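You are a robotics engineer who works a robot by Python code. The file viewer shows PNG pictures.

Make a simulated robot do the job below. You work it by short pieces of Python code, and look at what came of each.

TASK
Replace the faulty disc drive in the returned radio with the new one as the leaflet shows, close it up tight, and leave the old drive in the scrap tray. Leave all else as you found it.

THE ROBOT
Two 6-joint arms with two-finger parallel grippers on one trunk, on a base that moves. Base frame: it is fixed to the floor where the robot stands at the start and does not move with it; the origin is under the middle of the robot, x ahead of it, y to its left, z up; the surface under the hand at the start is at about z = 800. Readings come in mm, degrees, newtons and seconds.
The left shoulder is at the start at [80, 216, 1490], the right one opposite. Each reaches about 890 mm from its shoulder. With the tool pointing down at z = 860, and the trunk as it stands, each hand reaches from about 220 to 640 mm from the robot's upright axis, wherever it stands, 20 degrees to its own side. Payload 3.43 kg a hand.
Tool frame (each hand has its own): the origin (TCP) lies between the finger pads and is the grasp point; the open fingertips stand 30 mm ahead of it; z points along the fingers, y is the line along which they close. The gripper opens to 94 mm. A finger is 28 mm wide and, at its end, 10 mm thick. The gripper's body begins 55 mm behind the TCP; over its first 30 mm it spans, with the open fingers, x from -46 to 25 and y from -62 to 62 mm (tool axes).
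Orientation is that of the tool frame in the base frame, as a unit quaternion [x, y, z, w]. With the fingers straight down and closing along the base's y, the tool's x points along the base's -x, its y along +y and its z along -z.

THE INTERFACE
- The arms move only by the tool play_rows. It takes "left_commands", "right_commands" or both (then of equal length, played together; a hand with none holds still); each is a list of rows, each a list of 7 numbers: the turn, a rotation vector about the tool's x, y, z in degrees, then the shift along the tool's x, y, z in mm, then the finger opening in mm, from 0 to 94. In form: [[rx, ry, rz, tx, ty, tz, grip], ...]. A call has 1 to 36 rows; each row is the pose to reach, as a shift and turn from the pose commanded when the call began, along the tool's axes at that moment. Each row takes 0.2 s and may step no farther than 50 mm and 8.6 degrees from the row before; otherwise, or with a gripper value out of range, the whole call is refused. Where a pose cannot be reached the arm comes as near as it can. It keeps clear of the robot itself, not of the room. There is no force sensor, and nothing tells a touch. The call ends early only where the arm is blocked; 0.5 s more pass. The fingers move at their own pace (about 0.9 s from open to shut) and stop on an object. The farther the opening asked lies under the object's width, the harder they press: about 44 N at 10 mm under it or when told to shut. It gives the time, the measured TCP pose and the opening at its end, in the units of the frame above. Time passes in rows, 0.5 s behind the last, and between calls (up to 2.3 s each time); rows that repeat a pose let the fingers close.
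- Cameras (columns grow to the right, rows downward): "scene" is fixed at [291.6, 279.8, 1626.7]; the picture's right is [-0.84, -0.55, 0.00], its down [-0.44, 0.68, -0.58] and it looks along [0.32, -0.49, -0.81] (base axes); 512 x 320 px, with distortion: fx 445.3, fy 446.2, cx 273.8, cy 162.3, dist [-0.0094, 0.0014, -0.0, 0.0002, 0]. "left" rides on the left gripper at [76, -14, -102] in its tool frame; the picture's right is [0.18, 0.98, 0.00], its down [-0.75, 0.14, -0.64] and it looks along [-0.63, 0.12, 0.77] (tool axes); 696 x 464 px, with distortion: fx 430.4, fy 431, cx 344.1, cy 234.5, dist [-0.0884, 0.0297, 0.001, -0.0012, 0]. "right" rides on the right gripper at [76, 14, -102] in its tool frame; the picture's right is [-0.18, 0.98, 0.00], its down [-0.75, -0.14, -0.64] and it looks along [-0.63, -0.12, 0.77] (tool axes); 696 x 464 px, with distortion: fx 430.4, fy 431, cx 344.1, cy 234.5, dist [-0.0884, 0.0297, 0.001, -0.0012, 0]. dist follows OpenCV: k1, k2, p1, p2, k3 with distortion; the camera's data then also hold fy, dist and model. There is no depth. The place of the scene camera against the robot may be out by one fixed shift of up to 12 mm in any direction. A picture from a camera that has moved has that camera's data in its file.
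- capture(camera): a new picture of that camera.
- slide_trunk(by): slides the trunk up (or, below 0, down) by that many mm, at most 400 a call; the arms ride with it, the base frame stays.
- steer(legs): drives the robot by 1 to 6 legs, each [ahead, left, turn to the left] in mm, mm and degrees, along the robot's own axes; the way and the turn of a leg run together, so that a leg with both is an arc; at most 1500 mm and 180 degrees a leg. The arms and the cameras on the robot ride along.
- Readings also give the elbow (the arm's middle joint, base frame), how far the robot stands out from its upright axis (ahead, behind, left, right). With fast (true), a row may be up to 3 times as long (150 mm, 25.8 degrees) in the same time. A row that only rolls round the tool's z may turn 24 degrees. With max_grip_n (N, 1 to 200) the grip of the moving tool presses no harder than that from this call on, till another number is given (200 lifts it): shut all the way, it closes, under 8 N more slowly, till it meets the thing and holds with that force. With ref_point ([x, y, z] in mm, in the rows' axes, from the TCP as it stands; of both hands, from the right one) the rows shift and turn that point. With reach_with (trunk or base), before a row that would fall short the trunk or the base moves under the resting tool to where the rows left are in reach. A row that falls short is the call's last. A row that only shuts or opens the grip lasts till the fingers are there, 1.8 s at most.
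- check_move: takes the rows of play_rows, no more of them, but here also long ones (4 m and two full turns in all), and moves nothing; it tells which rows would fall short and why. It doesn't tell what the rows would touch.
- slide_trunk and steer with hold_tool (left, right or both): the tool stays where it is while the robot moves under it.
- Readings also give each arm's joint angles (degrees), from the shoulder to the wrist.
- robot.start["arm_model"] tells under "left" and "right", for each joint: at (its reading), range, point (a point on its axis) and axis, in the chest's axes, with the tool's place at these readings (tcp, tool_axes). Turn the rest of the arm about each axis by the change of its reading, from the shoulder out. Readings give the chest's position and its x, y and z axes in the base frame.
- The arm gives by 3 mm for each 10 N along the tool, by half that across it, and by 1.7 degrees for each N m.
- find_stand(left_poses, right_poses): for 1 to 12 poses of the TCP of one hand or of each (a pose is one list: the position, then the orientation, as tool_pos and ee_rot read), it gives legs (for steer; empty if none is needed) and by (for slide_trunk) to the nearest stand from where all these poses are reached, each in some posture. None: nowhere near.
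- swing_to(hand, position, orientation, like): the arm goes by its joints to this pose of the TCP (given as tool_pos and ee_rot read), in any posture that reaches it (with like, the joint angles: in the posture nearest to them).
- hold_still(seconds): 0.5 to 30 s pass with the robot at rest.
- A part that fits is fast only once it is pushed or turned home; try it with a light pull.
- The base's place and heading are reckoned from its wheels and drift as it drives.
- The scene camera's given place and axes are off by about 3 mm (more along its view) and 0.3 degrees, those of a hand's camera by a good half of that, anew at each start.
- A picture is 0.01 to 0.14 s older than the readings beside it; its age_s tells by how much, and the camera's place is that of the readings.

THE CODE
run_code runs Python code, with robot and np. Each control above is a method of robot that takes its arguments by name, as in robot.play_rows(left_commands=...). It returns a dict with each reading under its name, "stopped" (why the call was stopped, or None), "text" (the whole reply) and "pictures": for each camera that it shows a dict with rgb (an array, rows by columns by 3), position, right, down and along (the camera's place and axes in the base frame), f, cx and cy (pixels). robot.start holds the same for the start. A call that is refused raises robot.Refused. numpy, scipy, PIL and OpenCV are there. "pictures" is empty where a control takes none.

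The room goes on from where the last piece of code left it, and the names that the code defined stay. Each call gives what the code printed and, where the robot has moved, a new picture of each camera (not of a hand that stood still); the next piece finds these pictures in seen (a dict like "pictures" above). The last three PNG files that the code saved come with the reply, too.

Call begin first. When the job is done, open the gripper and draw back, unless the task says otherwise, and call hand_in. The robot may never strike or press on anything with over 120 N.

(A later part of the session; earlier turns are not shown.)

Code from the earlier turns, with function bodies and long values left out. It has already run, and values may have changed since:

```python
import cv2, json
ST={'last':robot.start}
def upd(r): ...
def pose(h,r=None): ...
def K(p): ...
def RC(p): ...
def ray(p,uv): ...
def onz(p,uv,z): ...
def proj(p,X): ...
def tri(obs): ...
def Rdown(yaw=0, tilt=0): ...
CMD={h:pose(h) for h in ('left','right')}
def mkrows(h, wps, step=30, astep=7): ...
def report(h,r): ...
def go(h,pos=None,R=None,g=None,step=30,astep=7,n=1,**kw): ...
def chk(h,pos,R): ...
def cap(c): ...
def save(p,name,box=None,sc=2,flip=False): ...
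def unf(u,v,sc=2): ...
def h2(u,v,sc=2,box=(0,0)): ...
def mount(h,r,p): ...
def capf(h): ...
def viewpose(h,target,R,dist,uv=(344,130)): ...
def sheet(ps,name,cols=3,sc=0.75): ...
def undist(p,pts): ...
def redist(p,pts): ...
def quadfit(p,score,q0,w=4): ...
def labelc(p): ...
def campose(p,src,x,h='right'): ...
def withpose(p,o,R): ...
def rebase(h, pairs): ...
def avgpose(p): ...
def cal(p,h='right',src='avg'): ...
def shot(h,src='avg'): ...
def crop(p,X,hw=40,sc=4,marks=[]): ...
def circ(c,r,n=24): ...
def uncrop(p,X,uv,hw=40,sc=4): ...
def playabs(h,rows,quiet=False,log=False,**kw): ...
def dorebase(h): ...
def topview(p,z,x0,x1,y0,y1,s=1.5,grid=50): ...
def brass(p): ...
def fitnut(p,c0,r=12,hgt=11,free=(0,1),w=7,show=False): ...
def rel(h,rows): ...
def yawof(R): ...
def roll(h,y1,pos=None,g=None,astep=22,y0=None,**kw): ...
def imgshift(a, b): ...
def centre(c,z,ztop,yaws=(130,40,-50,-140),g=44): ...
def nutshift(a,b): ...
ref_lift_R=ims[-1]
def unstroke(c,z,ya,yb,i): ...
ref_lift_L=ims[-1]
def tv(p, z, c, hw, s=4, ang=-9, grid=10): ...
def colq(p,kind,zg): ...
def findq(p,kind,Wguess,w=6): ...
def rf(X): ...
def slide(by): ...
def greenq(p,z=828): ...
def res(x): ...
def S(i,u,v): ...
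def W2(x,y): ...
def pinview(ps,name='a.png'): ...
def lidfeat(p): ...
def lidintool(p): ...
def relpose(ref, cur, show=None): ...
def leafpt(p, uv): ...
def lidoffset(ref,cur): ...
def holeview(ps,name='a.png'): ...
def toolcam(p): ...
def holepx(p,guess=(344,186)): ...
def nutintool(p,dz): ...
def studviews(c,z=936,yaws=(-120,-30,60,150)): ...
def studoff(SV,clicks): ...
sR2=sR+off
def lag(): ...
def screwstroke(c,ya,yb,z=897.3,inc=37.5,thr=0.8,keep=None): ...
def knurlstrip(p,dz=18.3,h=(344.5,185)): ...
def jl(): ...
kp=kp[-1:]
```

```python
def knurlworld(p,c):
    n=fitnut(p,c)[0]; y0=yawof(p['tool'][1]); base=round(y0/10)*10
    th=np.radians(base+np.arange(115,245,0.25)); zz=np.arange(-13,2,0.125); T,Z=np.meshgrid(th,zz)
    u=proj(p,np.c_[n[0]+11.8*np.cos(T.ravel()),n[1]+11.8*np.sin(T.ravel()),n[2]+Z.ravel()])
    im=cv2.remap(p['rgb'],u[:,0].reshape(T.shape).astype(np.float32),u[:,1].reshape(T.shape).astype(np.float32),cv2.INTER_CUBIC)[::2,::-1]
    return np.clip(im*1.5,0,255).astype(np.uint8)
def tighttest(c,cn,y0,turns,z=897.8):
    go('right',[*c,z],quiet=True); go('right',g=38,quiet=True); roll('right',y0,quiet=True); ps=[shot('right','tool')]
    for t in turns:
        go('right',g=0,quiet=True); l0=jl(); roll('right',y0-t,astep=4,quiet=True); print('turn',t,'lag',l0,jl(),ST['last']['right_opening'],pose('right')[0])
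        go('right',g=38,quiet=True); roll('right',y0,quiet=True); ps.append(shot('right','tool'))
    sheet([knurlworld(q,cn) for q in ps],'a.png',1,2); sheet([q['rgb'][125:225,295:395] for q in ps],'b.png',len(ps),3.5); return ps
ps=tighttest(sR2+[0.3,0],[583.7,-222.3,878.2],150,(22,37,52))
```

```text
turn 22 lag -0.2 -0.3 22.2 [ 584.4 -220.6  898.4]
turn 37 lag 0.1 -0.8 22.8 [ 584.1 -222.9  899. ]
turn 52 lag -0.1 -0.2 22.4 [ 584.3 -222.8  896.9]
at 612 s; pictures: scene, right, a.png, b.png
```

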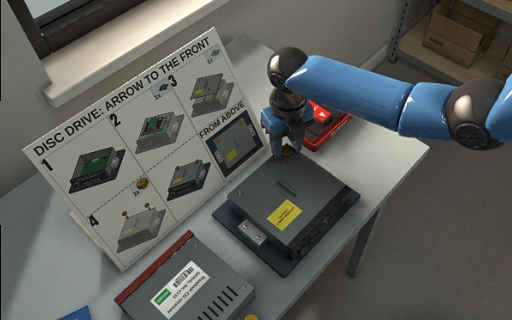

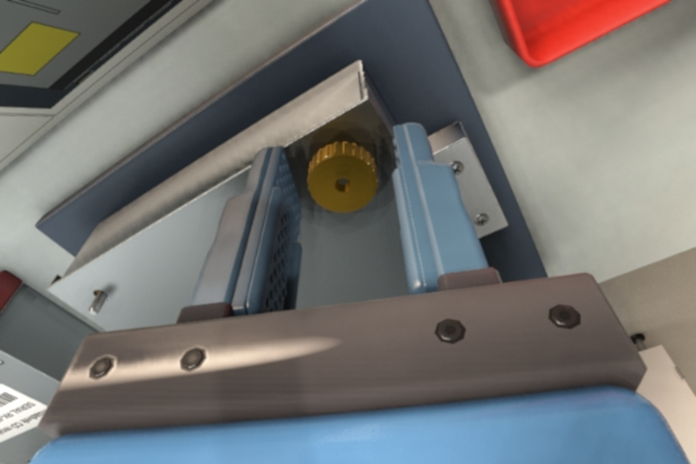

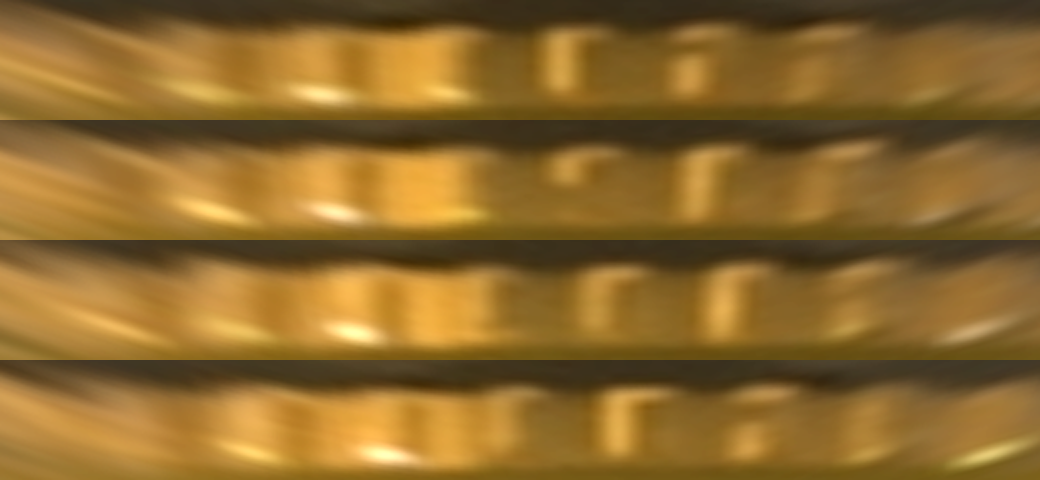

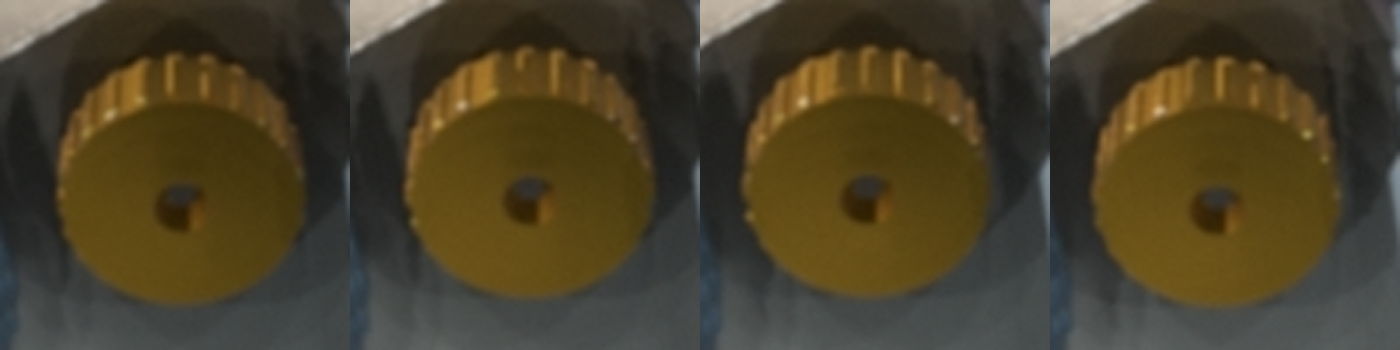

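```python
ps=tighttest(sR2+[0.3,0],[583.7,-222.3,878.2],150,(11,26,41),z=897.2)
```

```text
turn 11 lag 0.3 -0.9 22.9 [ 584.  -222.   897.9]
turn 26 lag 0.2 -0.3 22.7 [ 584.9 -223.   897.2]
turn 41 lag 0.0 -0.7 22.6 [ 583.4 -221.6  897.6]
at 625 s; pictures: scene, a.png, b.png
```

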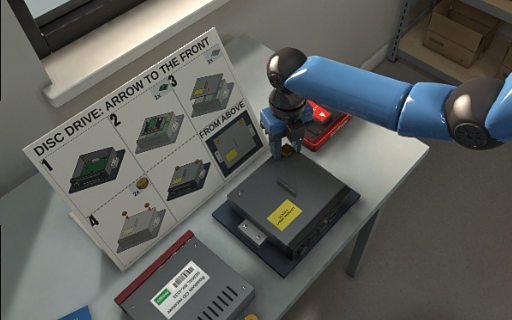

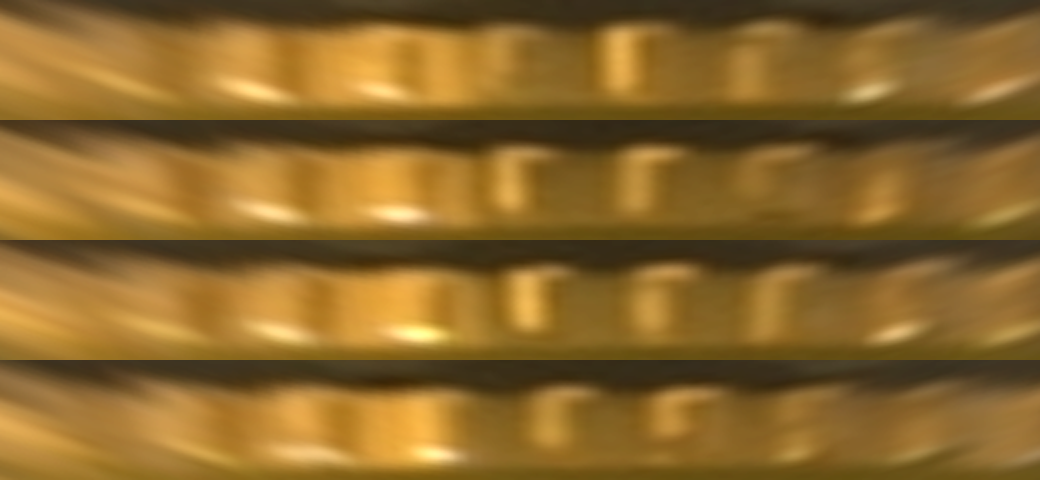

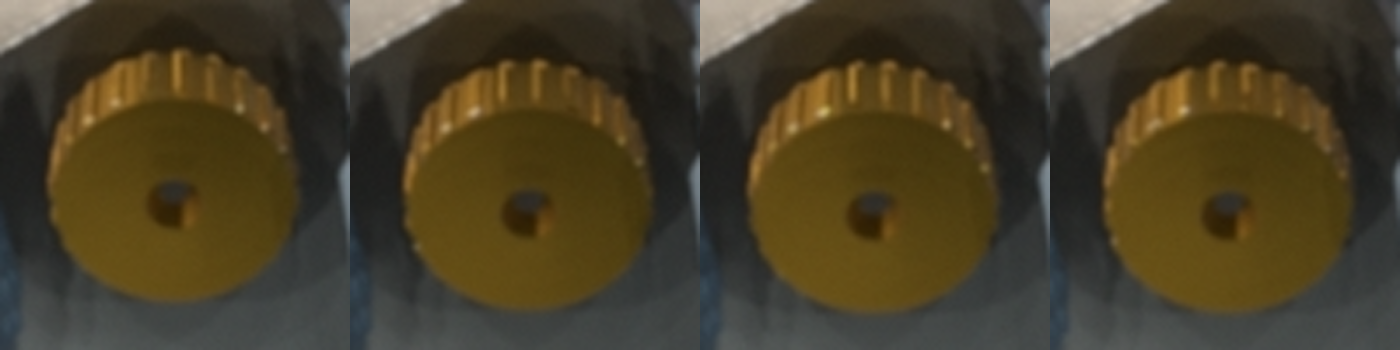

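```python
go('right',[*sR2,940],step=12); roll('right',-9)
B2=np.array([455.0,99.0])
go('right',[*B2,940],g=40,step=25); go('right',[*B2,860],step=20)
p=shot('right','tool'); c=fitnut(p,[*B2,813.4]); print(c,p['tool'][0]); d=c[0][:2]-p['tool'][0][:2]; assert np.linalg.norm(d)<5
B2=B2+d-[0.7,0]
go('right',[*B2,832],step=6); p=shot('right','tool'); print(nutintool(p,18.5),holepx(p))
```

```text
right pos [ 584.5 -220.2  938.9] err [ 1.3  2.2 -1.1] rerr [-0.2 -0.1  0. ] open 38.4 t 626.7 stop None
right pos [ 583.8 -222.7  939.8] err [ 0.6 -0.3 -0.2] rerr [0.  0.1 0.2] open 38.4 t 628.6 stop None
right pos [455.1  99.1 940.3] err [0.1 0.1 0.3] rerr [0.1 0.1 0.2] open 40.3 t 632.0 stop None
right pos [453.9  98.5 860.8] err [-1.1 -0.5  0.8] rerr [0.1 0.1 0.1] open 40.3 t 633.2 stop None
(array([453.9,  98.9, 813.4]), -0.1, 74) [453.9  98.5 860.8]
right pos [455.3  98.7 831. ] err [ 1.  -0.7 -1. ] rerr [0.1 0.1 0.1] open 40.3 t 634.6 stop None
(array([  0.1,  -0.4, -18.5]), 0.32, 74) (np.float64(342.3), np.float64(182.0))
at 635 s; pictures: scene, right
```

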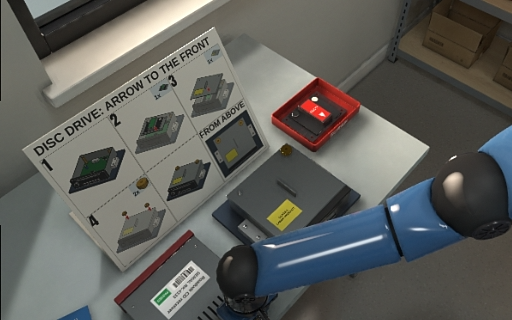

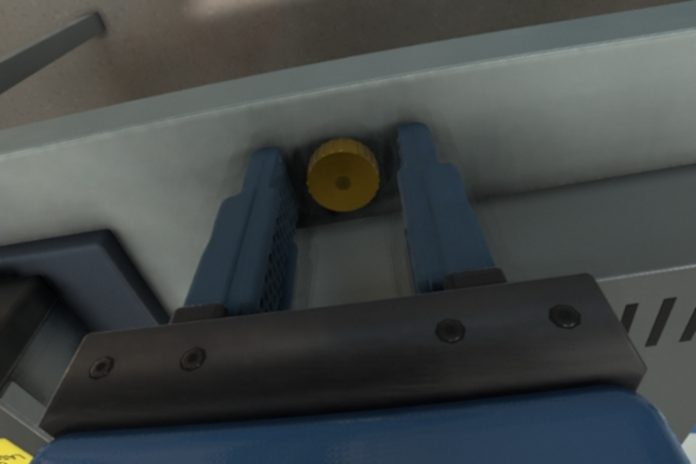

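```python
go('right',g=0); p=shot('right','tool'); print(holepx(p))
go('right',[*B2,860],step=8); go('right',[*B2,945])
sL=np.array([605.4,-84.4])
go('right',[*sL,945],step=25)
SV=studviews(sL,yaws=(-105,-15,75,165))
```

```text
right pos [455.5  98.7 830.6] err [ 1.2 -0.7 -1.4] rerr [0.1 0.1 0.1] open 22.4 t 635.3 stop None
(np.float64(342.8), np.float64(181.8))
right pos [453.8  98.8 859.2] err [-0.5 -0.6 -0.8] rerr [0.1 0.1 0.1] open 22.4 t 636.5 stop None
right pos [454.1  99.7 942.9] err [-0.2  0.3 -2.1] rerr [0.1 0.1 0.2] open 22.4 t 637.6 stop None
right pos [607.1 -84.9 945.5] err [ 1.7 -0.5  0.5] rerr [0.1 0.1 0.1] open 22.4 t 640.1 stop None
right pos [606.5 -86.3 935.4] err [ 1.1 -1.9 -0.6] rerr [0.  0.  0.3] open 22.4 t 642.3 stop None
right pos [606.3 -83.4 936. ] err [0.9 1.  0. ] rerr [-0.1  0.1  0.1] open 22.4 t 643.8 stop None
right pos [606.  -83.3 936.1] err [0.6 1.1 0.1] rerr [0.1 0.2 0.1] open 22.4 t 645.2 stop None
right pos [606.2 -83.3 936.2] err [0.8 1.1 0.2] rerr [-0.1 -0.1  0.2] open 22.4 t 646.7 stop None
at 647 s; pictures: scene, right, a.png
```

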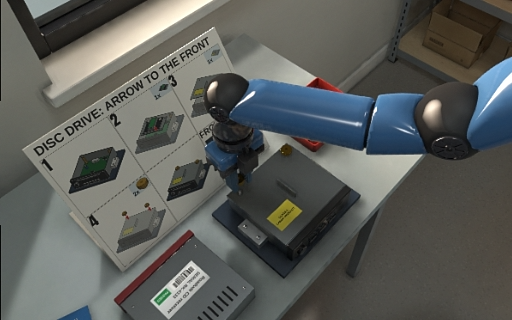

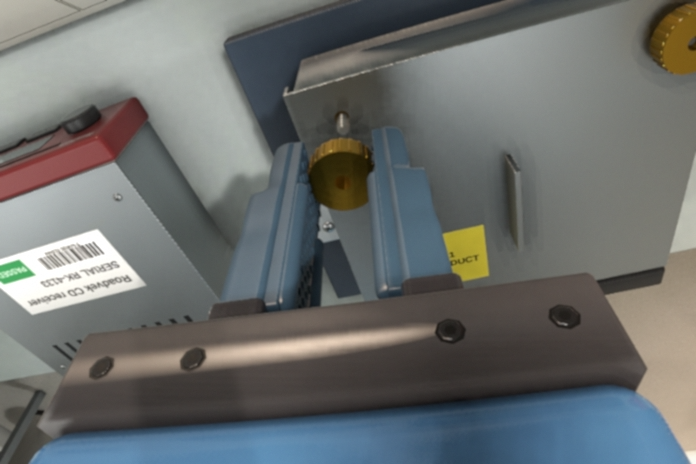

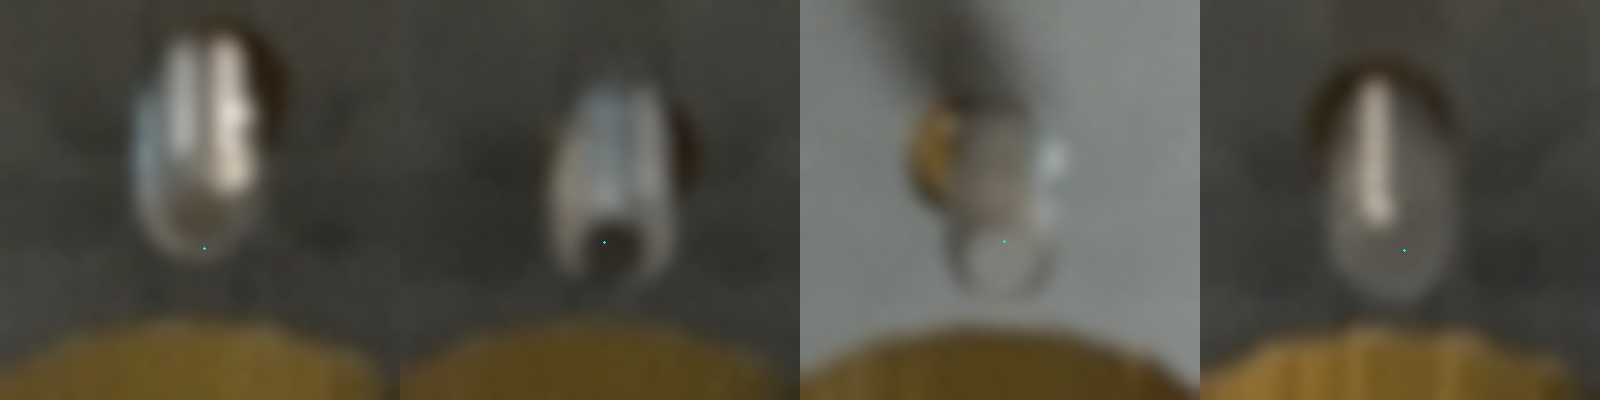

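```python
off=studoff(SV,[(198,215),(212,252),(200,262),(192,255)]); print(off); assert np.linalg.norm(off)<3
sL2=sL+off*0.8; ims=[]
go('right',[*sL2,921],step=4); ims.append(shot('right','tool'))
go('right',[*sL2,911],step=3); ims.append(shot('right','tool'))
for z in (908,906,904,902,900,898,896):
    go('right',[*sL2,z]); ims.append(shot('right','tool')); print('   flow',round(imgshift(ims[-2],ims[-1]),2),holepx(ims[-1]))
    if pose('right')[0][2]-z>2.6: break
sheet([q['rgb'][90:240,270:420] for q in [ref_lift_L]+ims],'a.png',5,2.1)
```

```text
[[0.44, 1.46], [0.57, 0.1], [0.57, 0.81], [-0.01, 0.56]]
[0.4 0.7]
right pos [606.7 -82.8 919.8] err [ 1.   1.  -1.2] rerr [-0.2  0.   0.3] open 22.4 t 647.8 stop None
right pos [607.4 -82.2 910.2] err [ 1.7  1.6 -0.8] rerr [-0.2  0.   0.3] open 22.4 t 648.8 stop None
right pos [607.6 -84.7 907.8] err [ 1.9 -0.9 -0.2] rerr [-0.2  0.   0.3] open 22.4 t 649.3 stop None
   flow 6.97 (np.float64(341.1), np.float64(181.0))
right pos [607.2 -85.2 905.8] err [ 1.5 -1.4 -0.2] rerr [-0.2  0.   0.3] open 22.4 t 649.8 stop None
   flow 2.96 (np.float64(341.0), np.float64(181.0))
right pos [607.2 -84.9 905.8] err [ 1.5 -1.1  1.8] rerr [-0.2  0.1  0.4] open 22.4 t 650.3 stop None
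   flow 1.05 (np.float64(340.9), np.float64(180.9))
right pos [607.2 -84.9 905.8] err [ 1.5 -1.1  3.8] rerr [-0.1  0.2  0.4] open 22.4 t 650.8 stop None
   flow 0.56 (np.float64(340.9), np.float64(181.0))
at 651 s; pictures: scene, right, a.png
```

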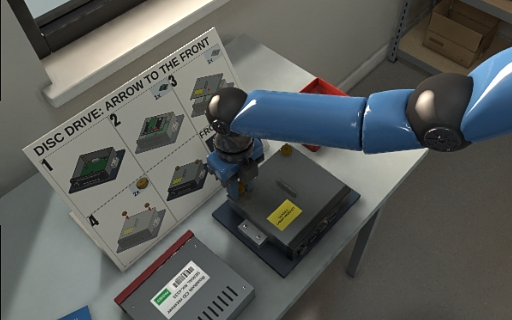

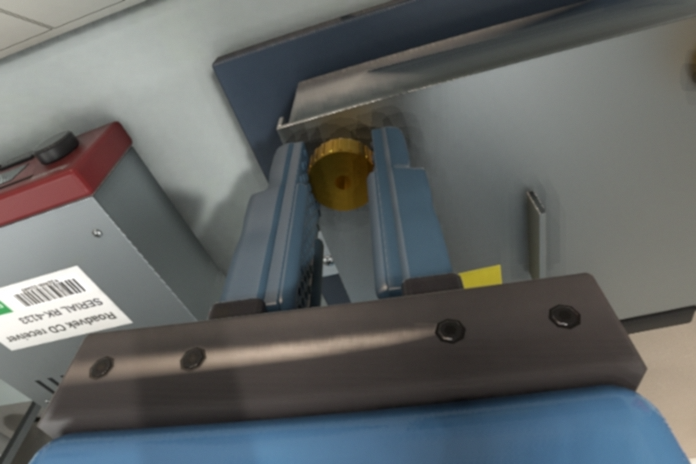

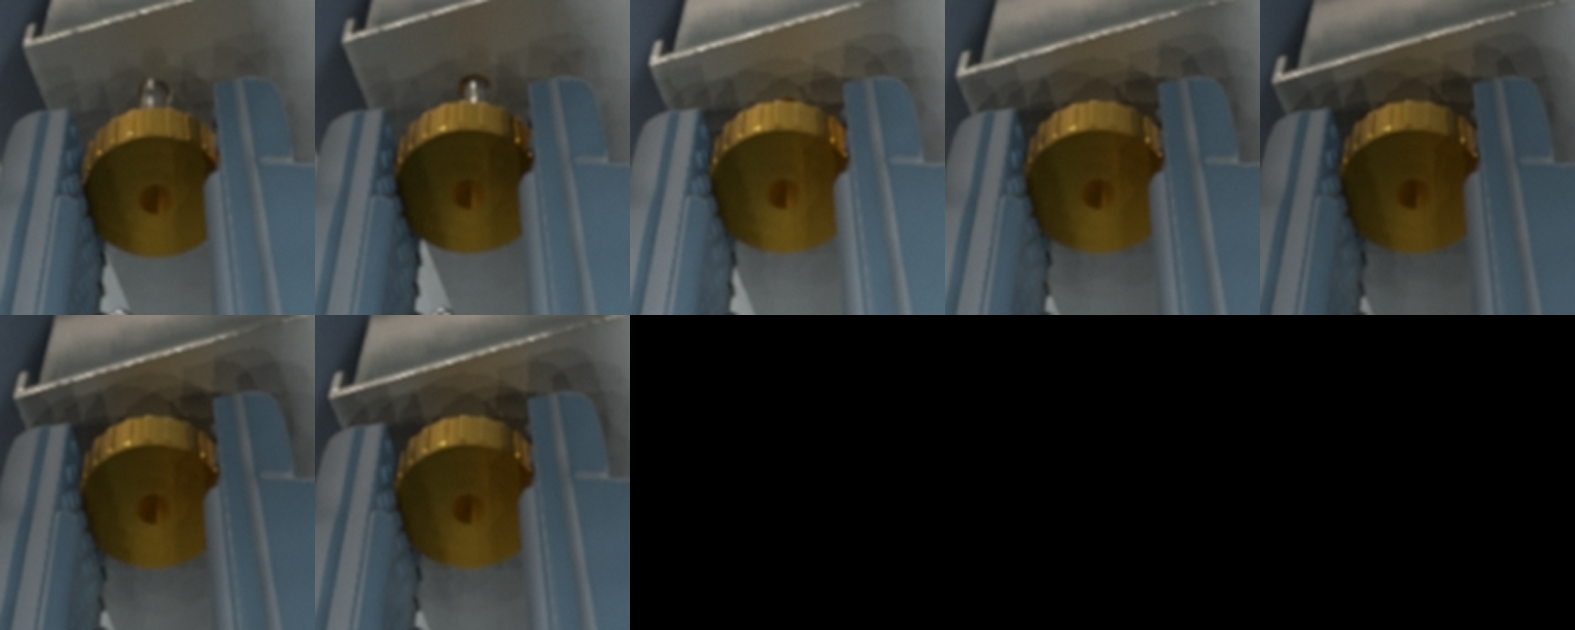

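```python
go('right',[*sL2,906]); sL3=sL2+[-0.6,-1.3]
go('right',[*sL3,907]); ims=[shot('right','tool')]
for z in (905,903,901,899,897):
    go('right',[*sL3,z]); ims.append(shot('right','tool')); print('   flow',round(imgshift(ims[-2],ims[-1]),2),holepx(ims[-1]))
    if pose('right')[0][2]-z>2.6: break
```

```text
right pos [606.9 -84.7 905.8] err [ 1.2 -0.9 -0.2] rerr [-0.2  0.   0.4] open 22.4 t 651.3 stop None
right pos [605.7 -85.  905.6] err [ 0.6  0.1 -1.4] rerr [-0.2 -0.1  0.3] open 22.4 t 652.0 stop None
right pos [606.3 -84.5 906.3] err [1.2 0.6 1.3] rerr [-0.1 -0.1  0.3] open 22.4 t 652.5 stop None
   flow 1.34 (np.float64(340.7), np.float64(181.0))
right pos [606.2 -84.5 906.3] err [1.1 0.6 3.3] rerr [-0.1  0.   0.3] open 22.4 t 652.9 stop None
   flow 0.68 (np.float64(341.1), np.float64(180.9))
at 653 s; pictures: scene
```

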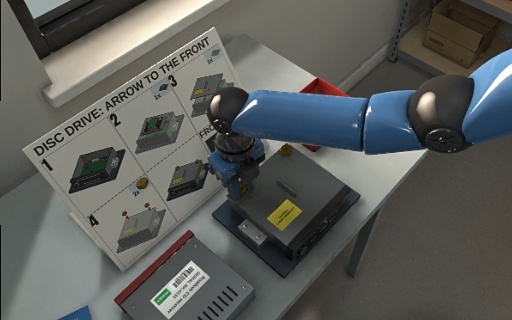

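```python
for z in (907,909,911,914): go('right',[*sL3,z])
go('right',[*sL3,921],step=4); a=shot('right','tool')
print(holepx(a),holepx(ref_lift_L),holepx(ref_lift_R))
for p in (a,ref_lift_L,ref_lift_R): print(nutintool(p,18.0), onz(toolcam(p),holepx(p),-18))
SV=studviews(sL3,z=938,yaws=(165,75,-15,-105))
sheet([q['rgb'][110:230,285:405] for q in (a,ref_lift_L,ref_lift_R)],'b.png',3,4.5)
```

```text
right pos [606.2 -83.9 908.2] err [1.1 1.2 1.2] rerr [-0.2 -0.1  0.3] open 22.4 t 653.5 stop None
right pos [606.6 -86.2 909.5] err [ 1.5 -1.1  0.5] rerr [-0.1  0.   0.3] open 22.4 t 654.0 stop None
right pos [605.4 -83.2 911.2] err [0.3 1.9 0.2] rerr [-0.2 -0.1  0.3] open 22.4 t 654.6 stop None
right pos [605.1 -83.7 913.7] err [-0.   1.4 -0.3] rerr [-0.1 -0.1  0.3] open 22.4 t 655.2 stop None
right pos [604.2 -83.9 920.9] err [-0.9  1.2 -0.1] rerr [-0.1  0.   0.3] open 22.4 t 655.9 stop None
(np.float64(340.8), np.float64(181.2)) (np.float64(341.9), np.float64(183.7)) (np.float64(342.5), np.float64(185.2))
(array([ -0.9,  -0.3, -18. ]), -1.43, 66) [ -1.6  -0.7 -18. ]
(array([  0.1,  -0.2, -18. ]), -1.67, 65) [ -0.5  -0.5 -18. ]
(array([  0.7,  -0.4, -18. ]), -1.61, 65) [  0.1  -0.5 -18. ]
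right pos [604.6 -85.  939.1] err [-0.5  0.1  1.1] rerr [-0.2 -0.1  0.3] open 22.4 t 656.8 stop None
right pos [606.3 -85.5 937.7] err [ 1.2 -0.4 -0.3] rerr [-0.2  0.  -0.1] open 22.4 t 658.3 stop None
right pos [606.6 -85.2 937.9] err [ 1.5 -0.1 -0.1] rerr [ 0.   0.1 -0.1] open 22.4 t 659.9 stop None
right pos [606.1 -85.2 937.3] err [ 1.  -0.1 -0.7] rerr [-0.2  0.   0. ] open 22.4 t 661.6 stop None
at 662 s; pictures: scene, right, a.png, b.png
```

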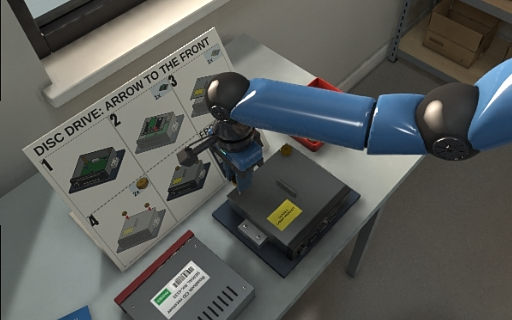

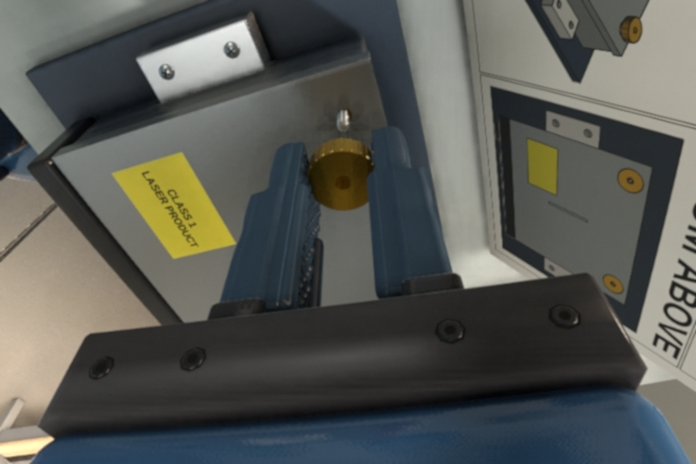

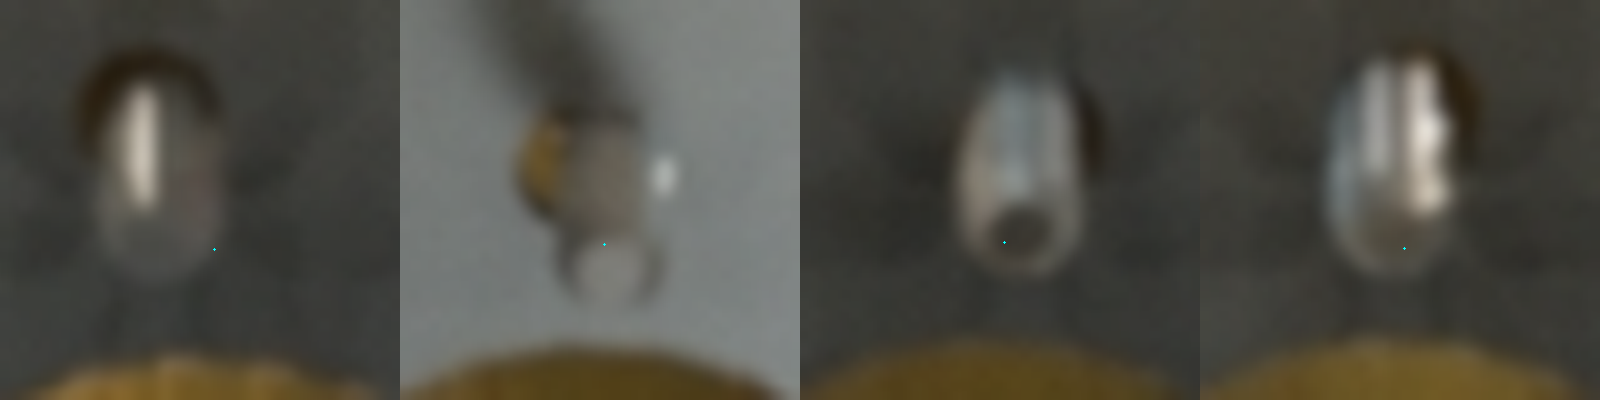

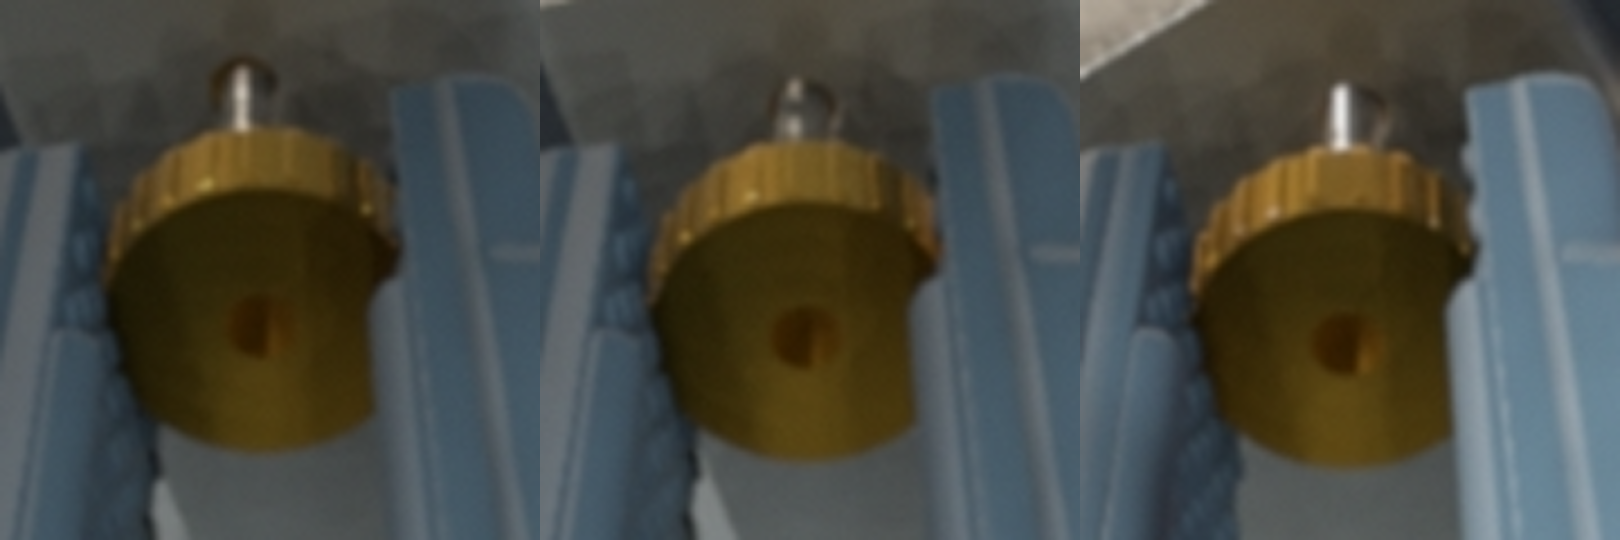

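```python
off=studoff(SV,[(160,240),(208,268),(222,230),(192,235)]); print(off); assert np.linalg.norm(off)<3
sL4=sL3+off; print(sL4,sL2)
def nutaim(y): return sL4+1.2*np.array([np.cos(np.radians(y)),np.sin(np.radians(y))])
roll('right',165); go('right',[*nutaim(165),921],step=4); a=shot('right','tool')
go('right',[*nutaim(165),910],step=3); ims=[shot('right','tool')]
for z in (907,905,903.5):
    go('right',[*nutaim(165),z]); ims.append(shot('right','tool')); print('   flow',round(imgshift(ims[-2],ims[-1]),2),holepx(ims[-1]))
sheet([q['rgb'][90:240,270:420] for q in [ref_lift_L,a]+ims],'a.png',3,3)
```

```text
[[1.37, 1.87], [0.32, 1.09], [-0.16, 0.92], [-0.2, 0.75]]
[0.3 1.2]
[605.5 -84. ] [605.7 -83.8]
right pos [606.1 -85.9 938. ] err [ 1.  -0.8  0. ] rerr [-0.1  0.  -0.1] open 22.4 t 664.7 stop None
right pos [605.3 -83.5 920.7] err [ 1.   0.1 -0.3] rerr [-0.2  0.1  0.2] open 22.4 t 665.9 stop None
right pos [603.9 -84.3 908.6] err [-0.4 -0.7 -1.4] rerr [-0.1  0.   0.2] open 22.4 t 667.0 stop None
right pos [605.4 -82.7 906.4] err [ 1.1  0.9 -0.6] rerr [-0.1  0.   0.2] open 22.4 t 667.5 stop None
   flow 4.18 (np.float64(341.0), np.float64(181.0))
right pos [604.6 -83.7 905.2] err [ 0.3 -0.1  0.2] rerr [-0.2  0.   0.2] open 22.4 t 667.9 stop None
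   flow 5.41 (np.float64(341.0), np.float64(181.0))
right pos [604.6 -83.6 905. ] err [0.3 0.  1.5] rerr [-0.2  0.   0.2] open 22.4 t 668.1 stop None
   flow 2.09 (np.float64(341.1), np.float64(181.0))
at 668 s; pictures: scene, right, a.png
```

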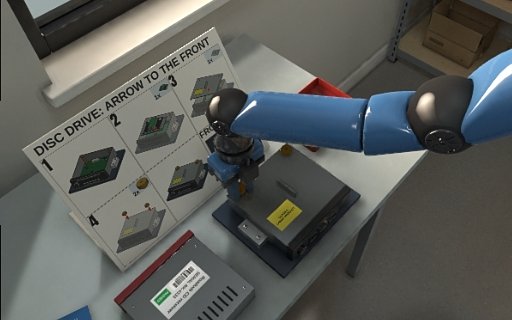

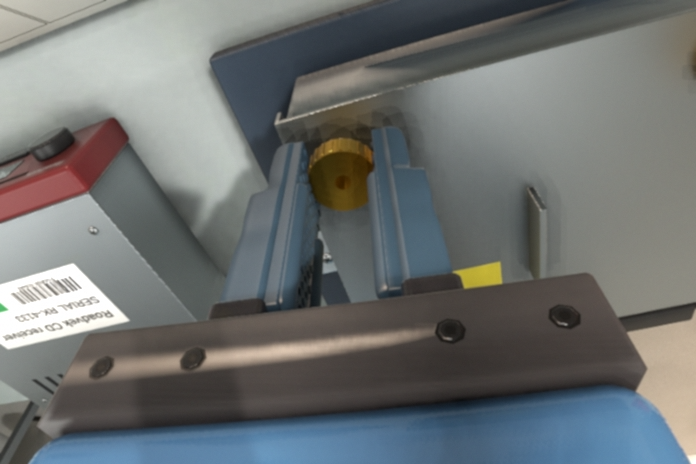

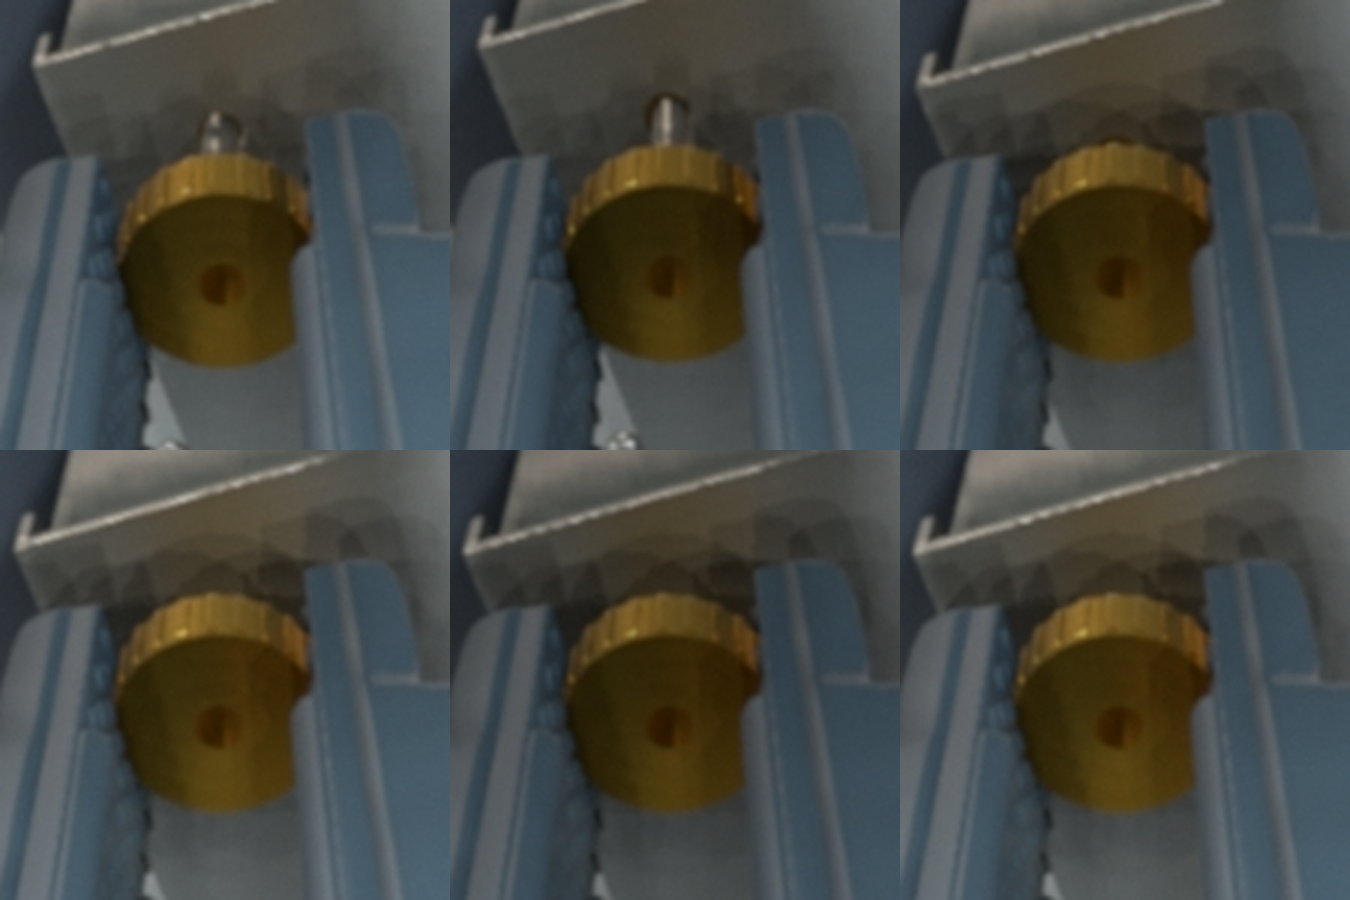

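```python
for y in (150,135,120,135,150,165):
    roll('right',y,pos=[*nutaim(y),903],astep=4)
    if pose('right')[0][2]<903.8: break
a=shot('right','tool'); print(holepx(a))
```

```text
right pos [604.9 -83.5 902.4] err [ 0.5 -0.1 -0.6] rerr [ 0.2  0.2 -0.2] open 22.4 t 669.2 stop None
(np.float64(341.1), np.float64(181.2))
at 669 s; pictures: scene, right
```

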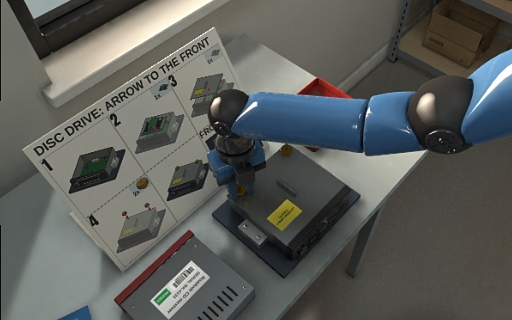

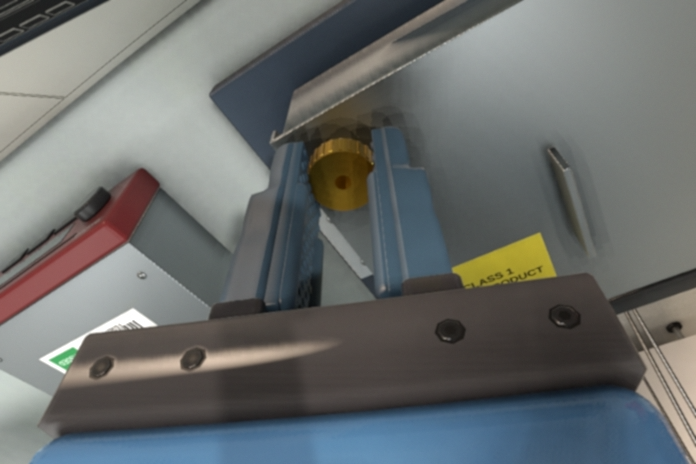

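```python
for z in (901,899,897):
    go('right',[*nutaim(150),z])
z1=pose('right')[0][2]
if z1<901:
    for y in range(135,-136,-45):
        roll('right',y,pos=[*nutaim(y),896.8],astep=8)
    a=shot('right','tool'); go('right',[*nutaim(-135),902],n=2); b=shot('right','tool'); print('flow',imgshift(a,b),holepx(a),holepx(b))
    go('right',[*nutaim(-135),897.5])
```

```text
right pos [605.  -84.  901.5] err [ 0.6 -0.6  0.5] rerr [ 0.1  0.3 -0.2] open 22.4 t 669.6 stop None
right pos [604.  -83.  898.1] err [-0.4  0.4 -0.9] rerr [ 0.   0.1 -0.3] open 22.4 t 670.3 stop None
right pos [603.9 -83.  898.1] err [-0.5  0.4  1.1] rerr [ 0.   0.1 -0.3] open 22.4 t 670.7 stop None
right pos [604.3 -82.6 898.1] err [-0.3  0.5  1.3] rerr [-0.   0.  -0.1] open 22.4 t 671.5 stop None
right pos [606.2 -82.1 899.4] err [0.7 0.7 2.6] rerr [-0.2  0.2 -0. ] open 22.4 t 673.0 stop None
right pos [607.9 -83.  898.4] err [1.6 0.1 1.6] rerr [-0.1 -0.1 -0.2] open 22.4 t 674.5 stop None
right pos [607.  -83.1 898.4] err [0.3 0.9 1.6] rerr [ 0.1 -0.3  0.1] open 22.3 t 676.0 stop None
right pos [607.4 -85.3 898.5] err [ 1.1 -0.5  1.7] rerr [-0.1 -0.2  0.2] open 22.3 t 677.5 stop None
right pos [606.2 -86.1 898. ] err [ 0.7 -0.9  1.2] rerr [-0.2 -0.3  0.3] open 22.3 t 679.0 stop None
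right pos [605.1 -85.  897.3] err [ 0.5 -0.2  0.5] rerr [-0.2 -0.1  0.2] open 22.3 t 680.5 stop None
right pos [605.1 -85.  897.3] err [ 0.5 -0.2 -4.7] rerr [-0.2 -0.1  0.2] open 22.3 t 681.3 stop None
flow 0.1873980611562729 (np.float64(342.9), np.float64(181.7)) (np.float64(342.9), np.float64(181.8))
right pos [605.1 -85.  897.3] err [ 0.5 -0.2 -0.2] rerr [-0.2 -0.1  0.1] open 22.3 t 681.8 stop None
at 682 s; pictures: scene, right
```

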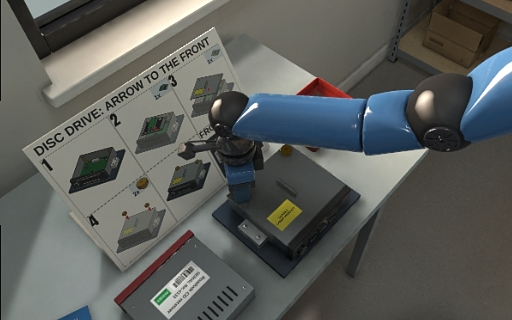

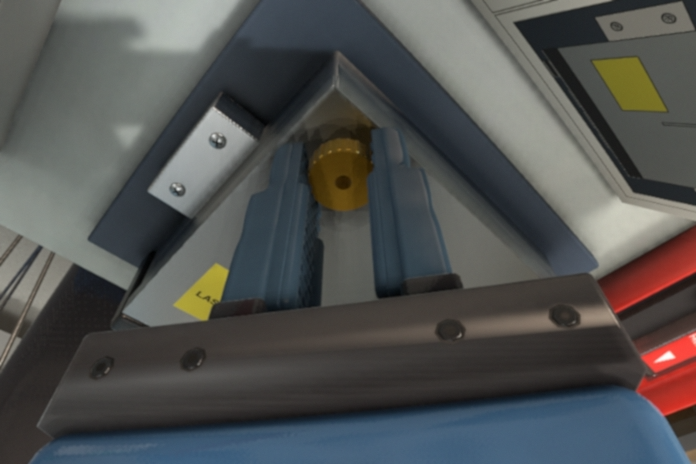

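```python
tot=285
for i in range(3):
    t,y=screwstroke(sL4+[0.2,0],165,-135,z=897.5,inc=50,thr=0.9); tot+=165-y
    if t: break
kp=[]; t,y=screwstroke(sL4+[0.2,0],165,-135,z=897.5,inc=20,thr=1.2,keep=kp); tot+=165-y
print(t,tot)
sheet([knurlstrip(q) for q in kp],'a.png',1,2)
```

```text
open 22.4 z 897.5 lag0 0.06 | [0.25, -0.09, 0.07, 0.28, 0.22, 0.23] z 896.8 open 22.2 yaw -135
open 22.2 z 897.3 lag0 -0.07 | [0.25, 0.07, 0.18, 0.17, 0.38, 0.23] z 896.1 open 22.3 yaw -135
open 21.9 z 898.1 lag0 -0.05 | [-0.0, 0.0, -0.17, 0.28, 0.22, 0.08] z 896.3 open 21.9 yaw -135
open 22.1 z 896.8 lag0 0.06 | [-0.2, -0.33, 0.05, -0.22, 0.16, -0.18, -0.07, 0.3, -0.18, -0.2, -0.08, -0.11, 0.03, -0.09, -0.28] z 897.2 open 22.1 yaw -135
False 1485
at 748 s; pictures: scene, a.png
```

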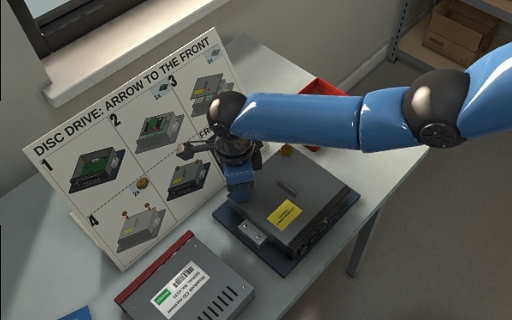

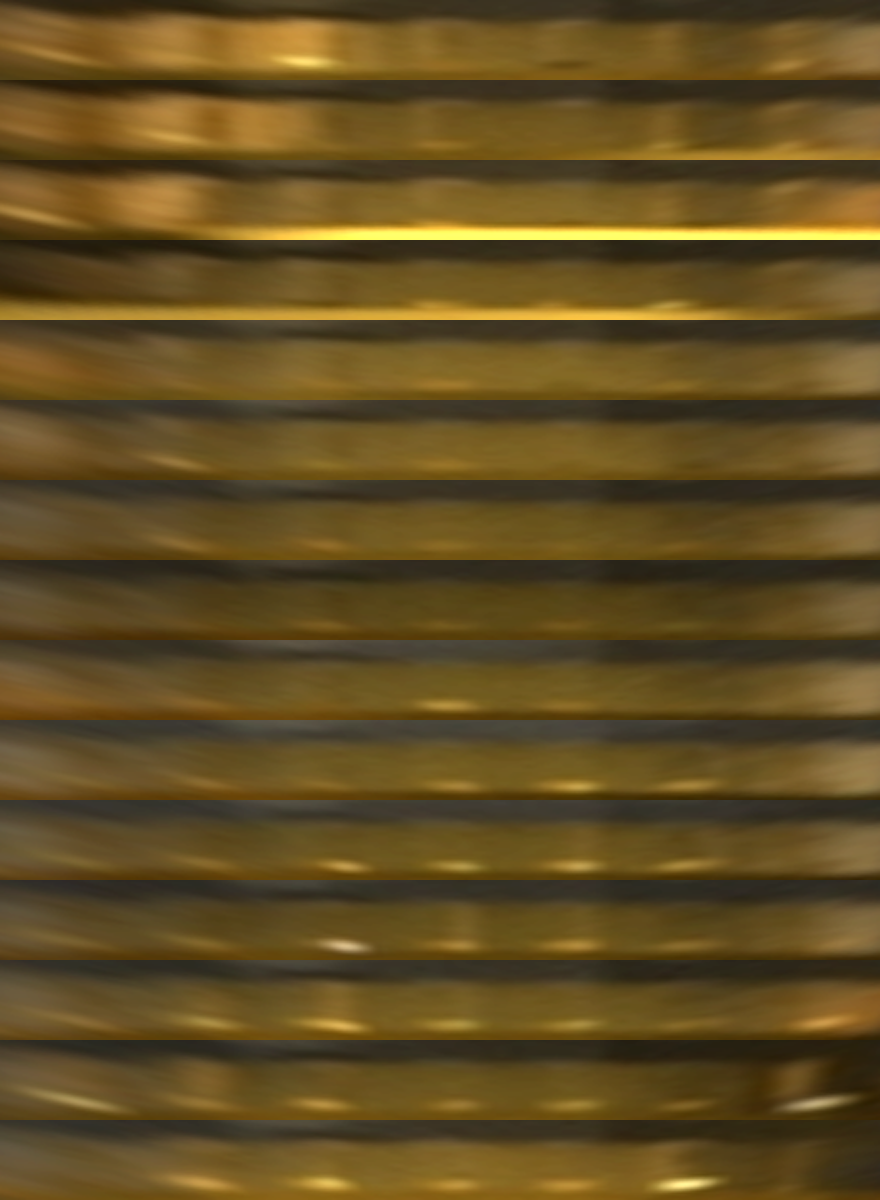

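```python
c_=sL4+[0.2,0]
go('right',[*c_,897.5],quiet=True); go('right',g=36,quiet=True); roll('right',165,quiet=True); go('right',g=0,quiet=True); go('right',[*c_,897.0],quiet=True)
kp=[]; ops=[]
for y in range(155,-136,-10):
    roll('right',y,astep=5,quiet=True); kp.append(shot('right','tool')); ops.append(ST['last']['right_opening']); print(y,jl(),ops[-1],end=' | ')
    if abs(lag())>1.4: break
    if len(ops)>4 and np.sum(np.abs(np.diff(ops))>0.25)>=4: break
sheet([knurlstrip(q) for q in kp[-16:]],'a.png',1,2)
```

```text
155 -0.5 22.4 | 145 -0.5 22.4 | 135 -0.6 22.4 | 125 -0.5 22.4 | 115 -0.5 22.4 | 105 -0.5 22.4 | 95 -0.7 22.4 | 85 -0.4 22.4 | 75 -0.5 22.4 | 65 -0.5 22.4 | 55 -0.5 22.4 | 45 -0.7 22.1 | 35 -0.8 22.1 | 25 -0.8 22.1 | 15 -0.6 22.2 | 5 -0.7 22.4 | -5 -0.3 22.4 | -15 -0.7 22.3 | -25 -0.6 22.8 | -35 -0.2 22.9 | -45 -0.2 21.9 | -55 -0.9 22.4 |
at 770 s; pictures: scene, right, a.png
```

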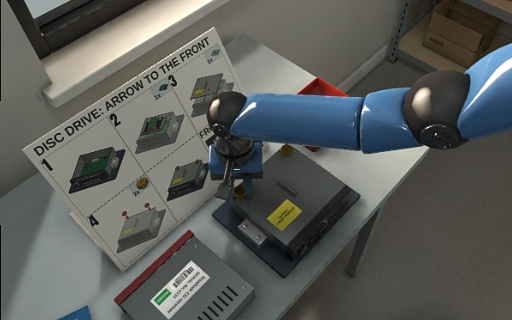

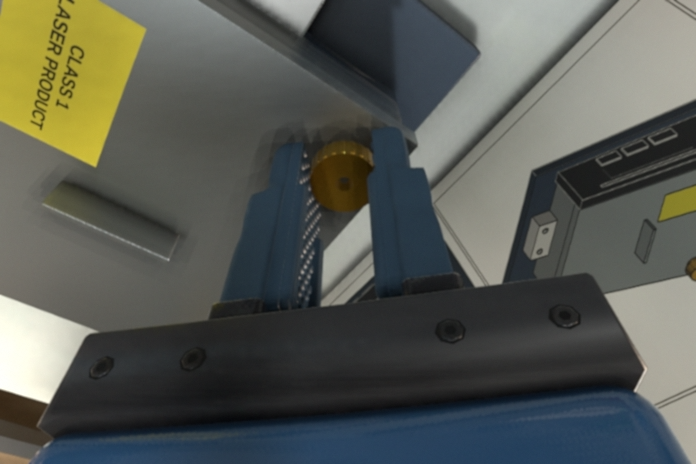

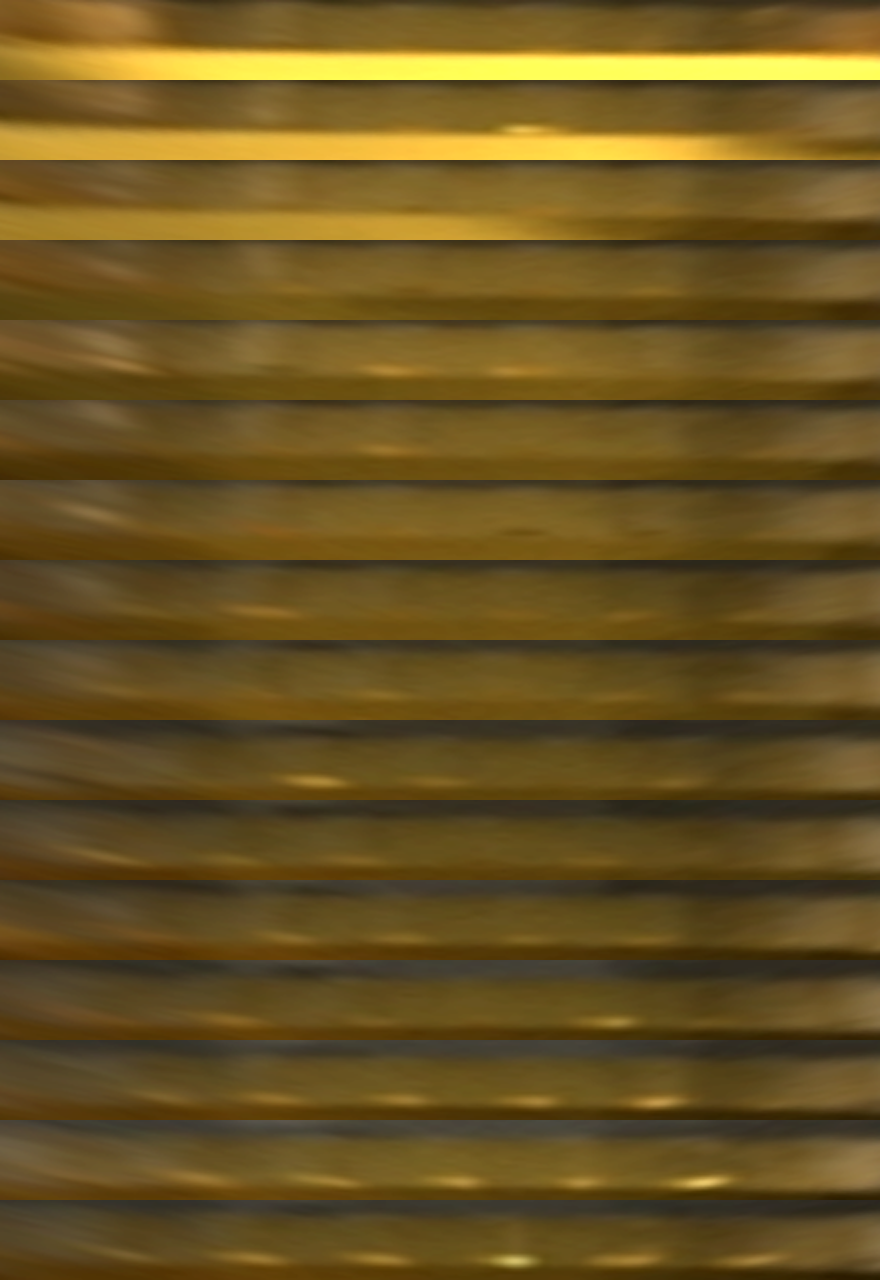

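```python
ps=tighttest(c_,[606,-84,878.2],160,(11,22,41),z=897.3)
```

```text
turn 11 lag 0.0 -0.7 22.4 [605.8 -83.4 898.6]
turn 22 lag 0.2 0.0 22.5 [604.8 -83.1 897.3]
turn 41 lag 0.0 -0.5 21.9 [606.1 -83.  897.1]
at 788 s; pictures: scene, right, a.png, b.png
```

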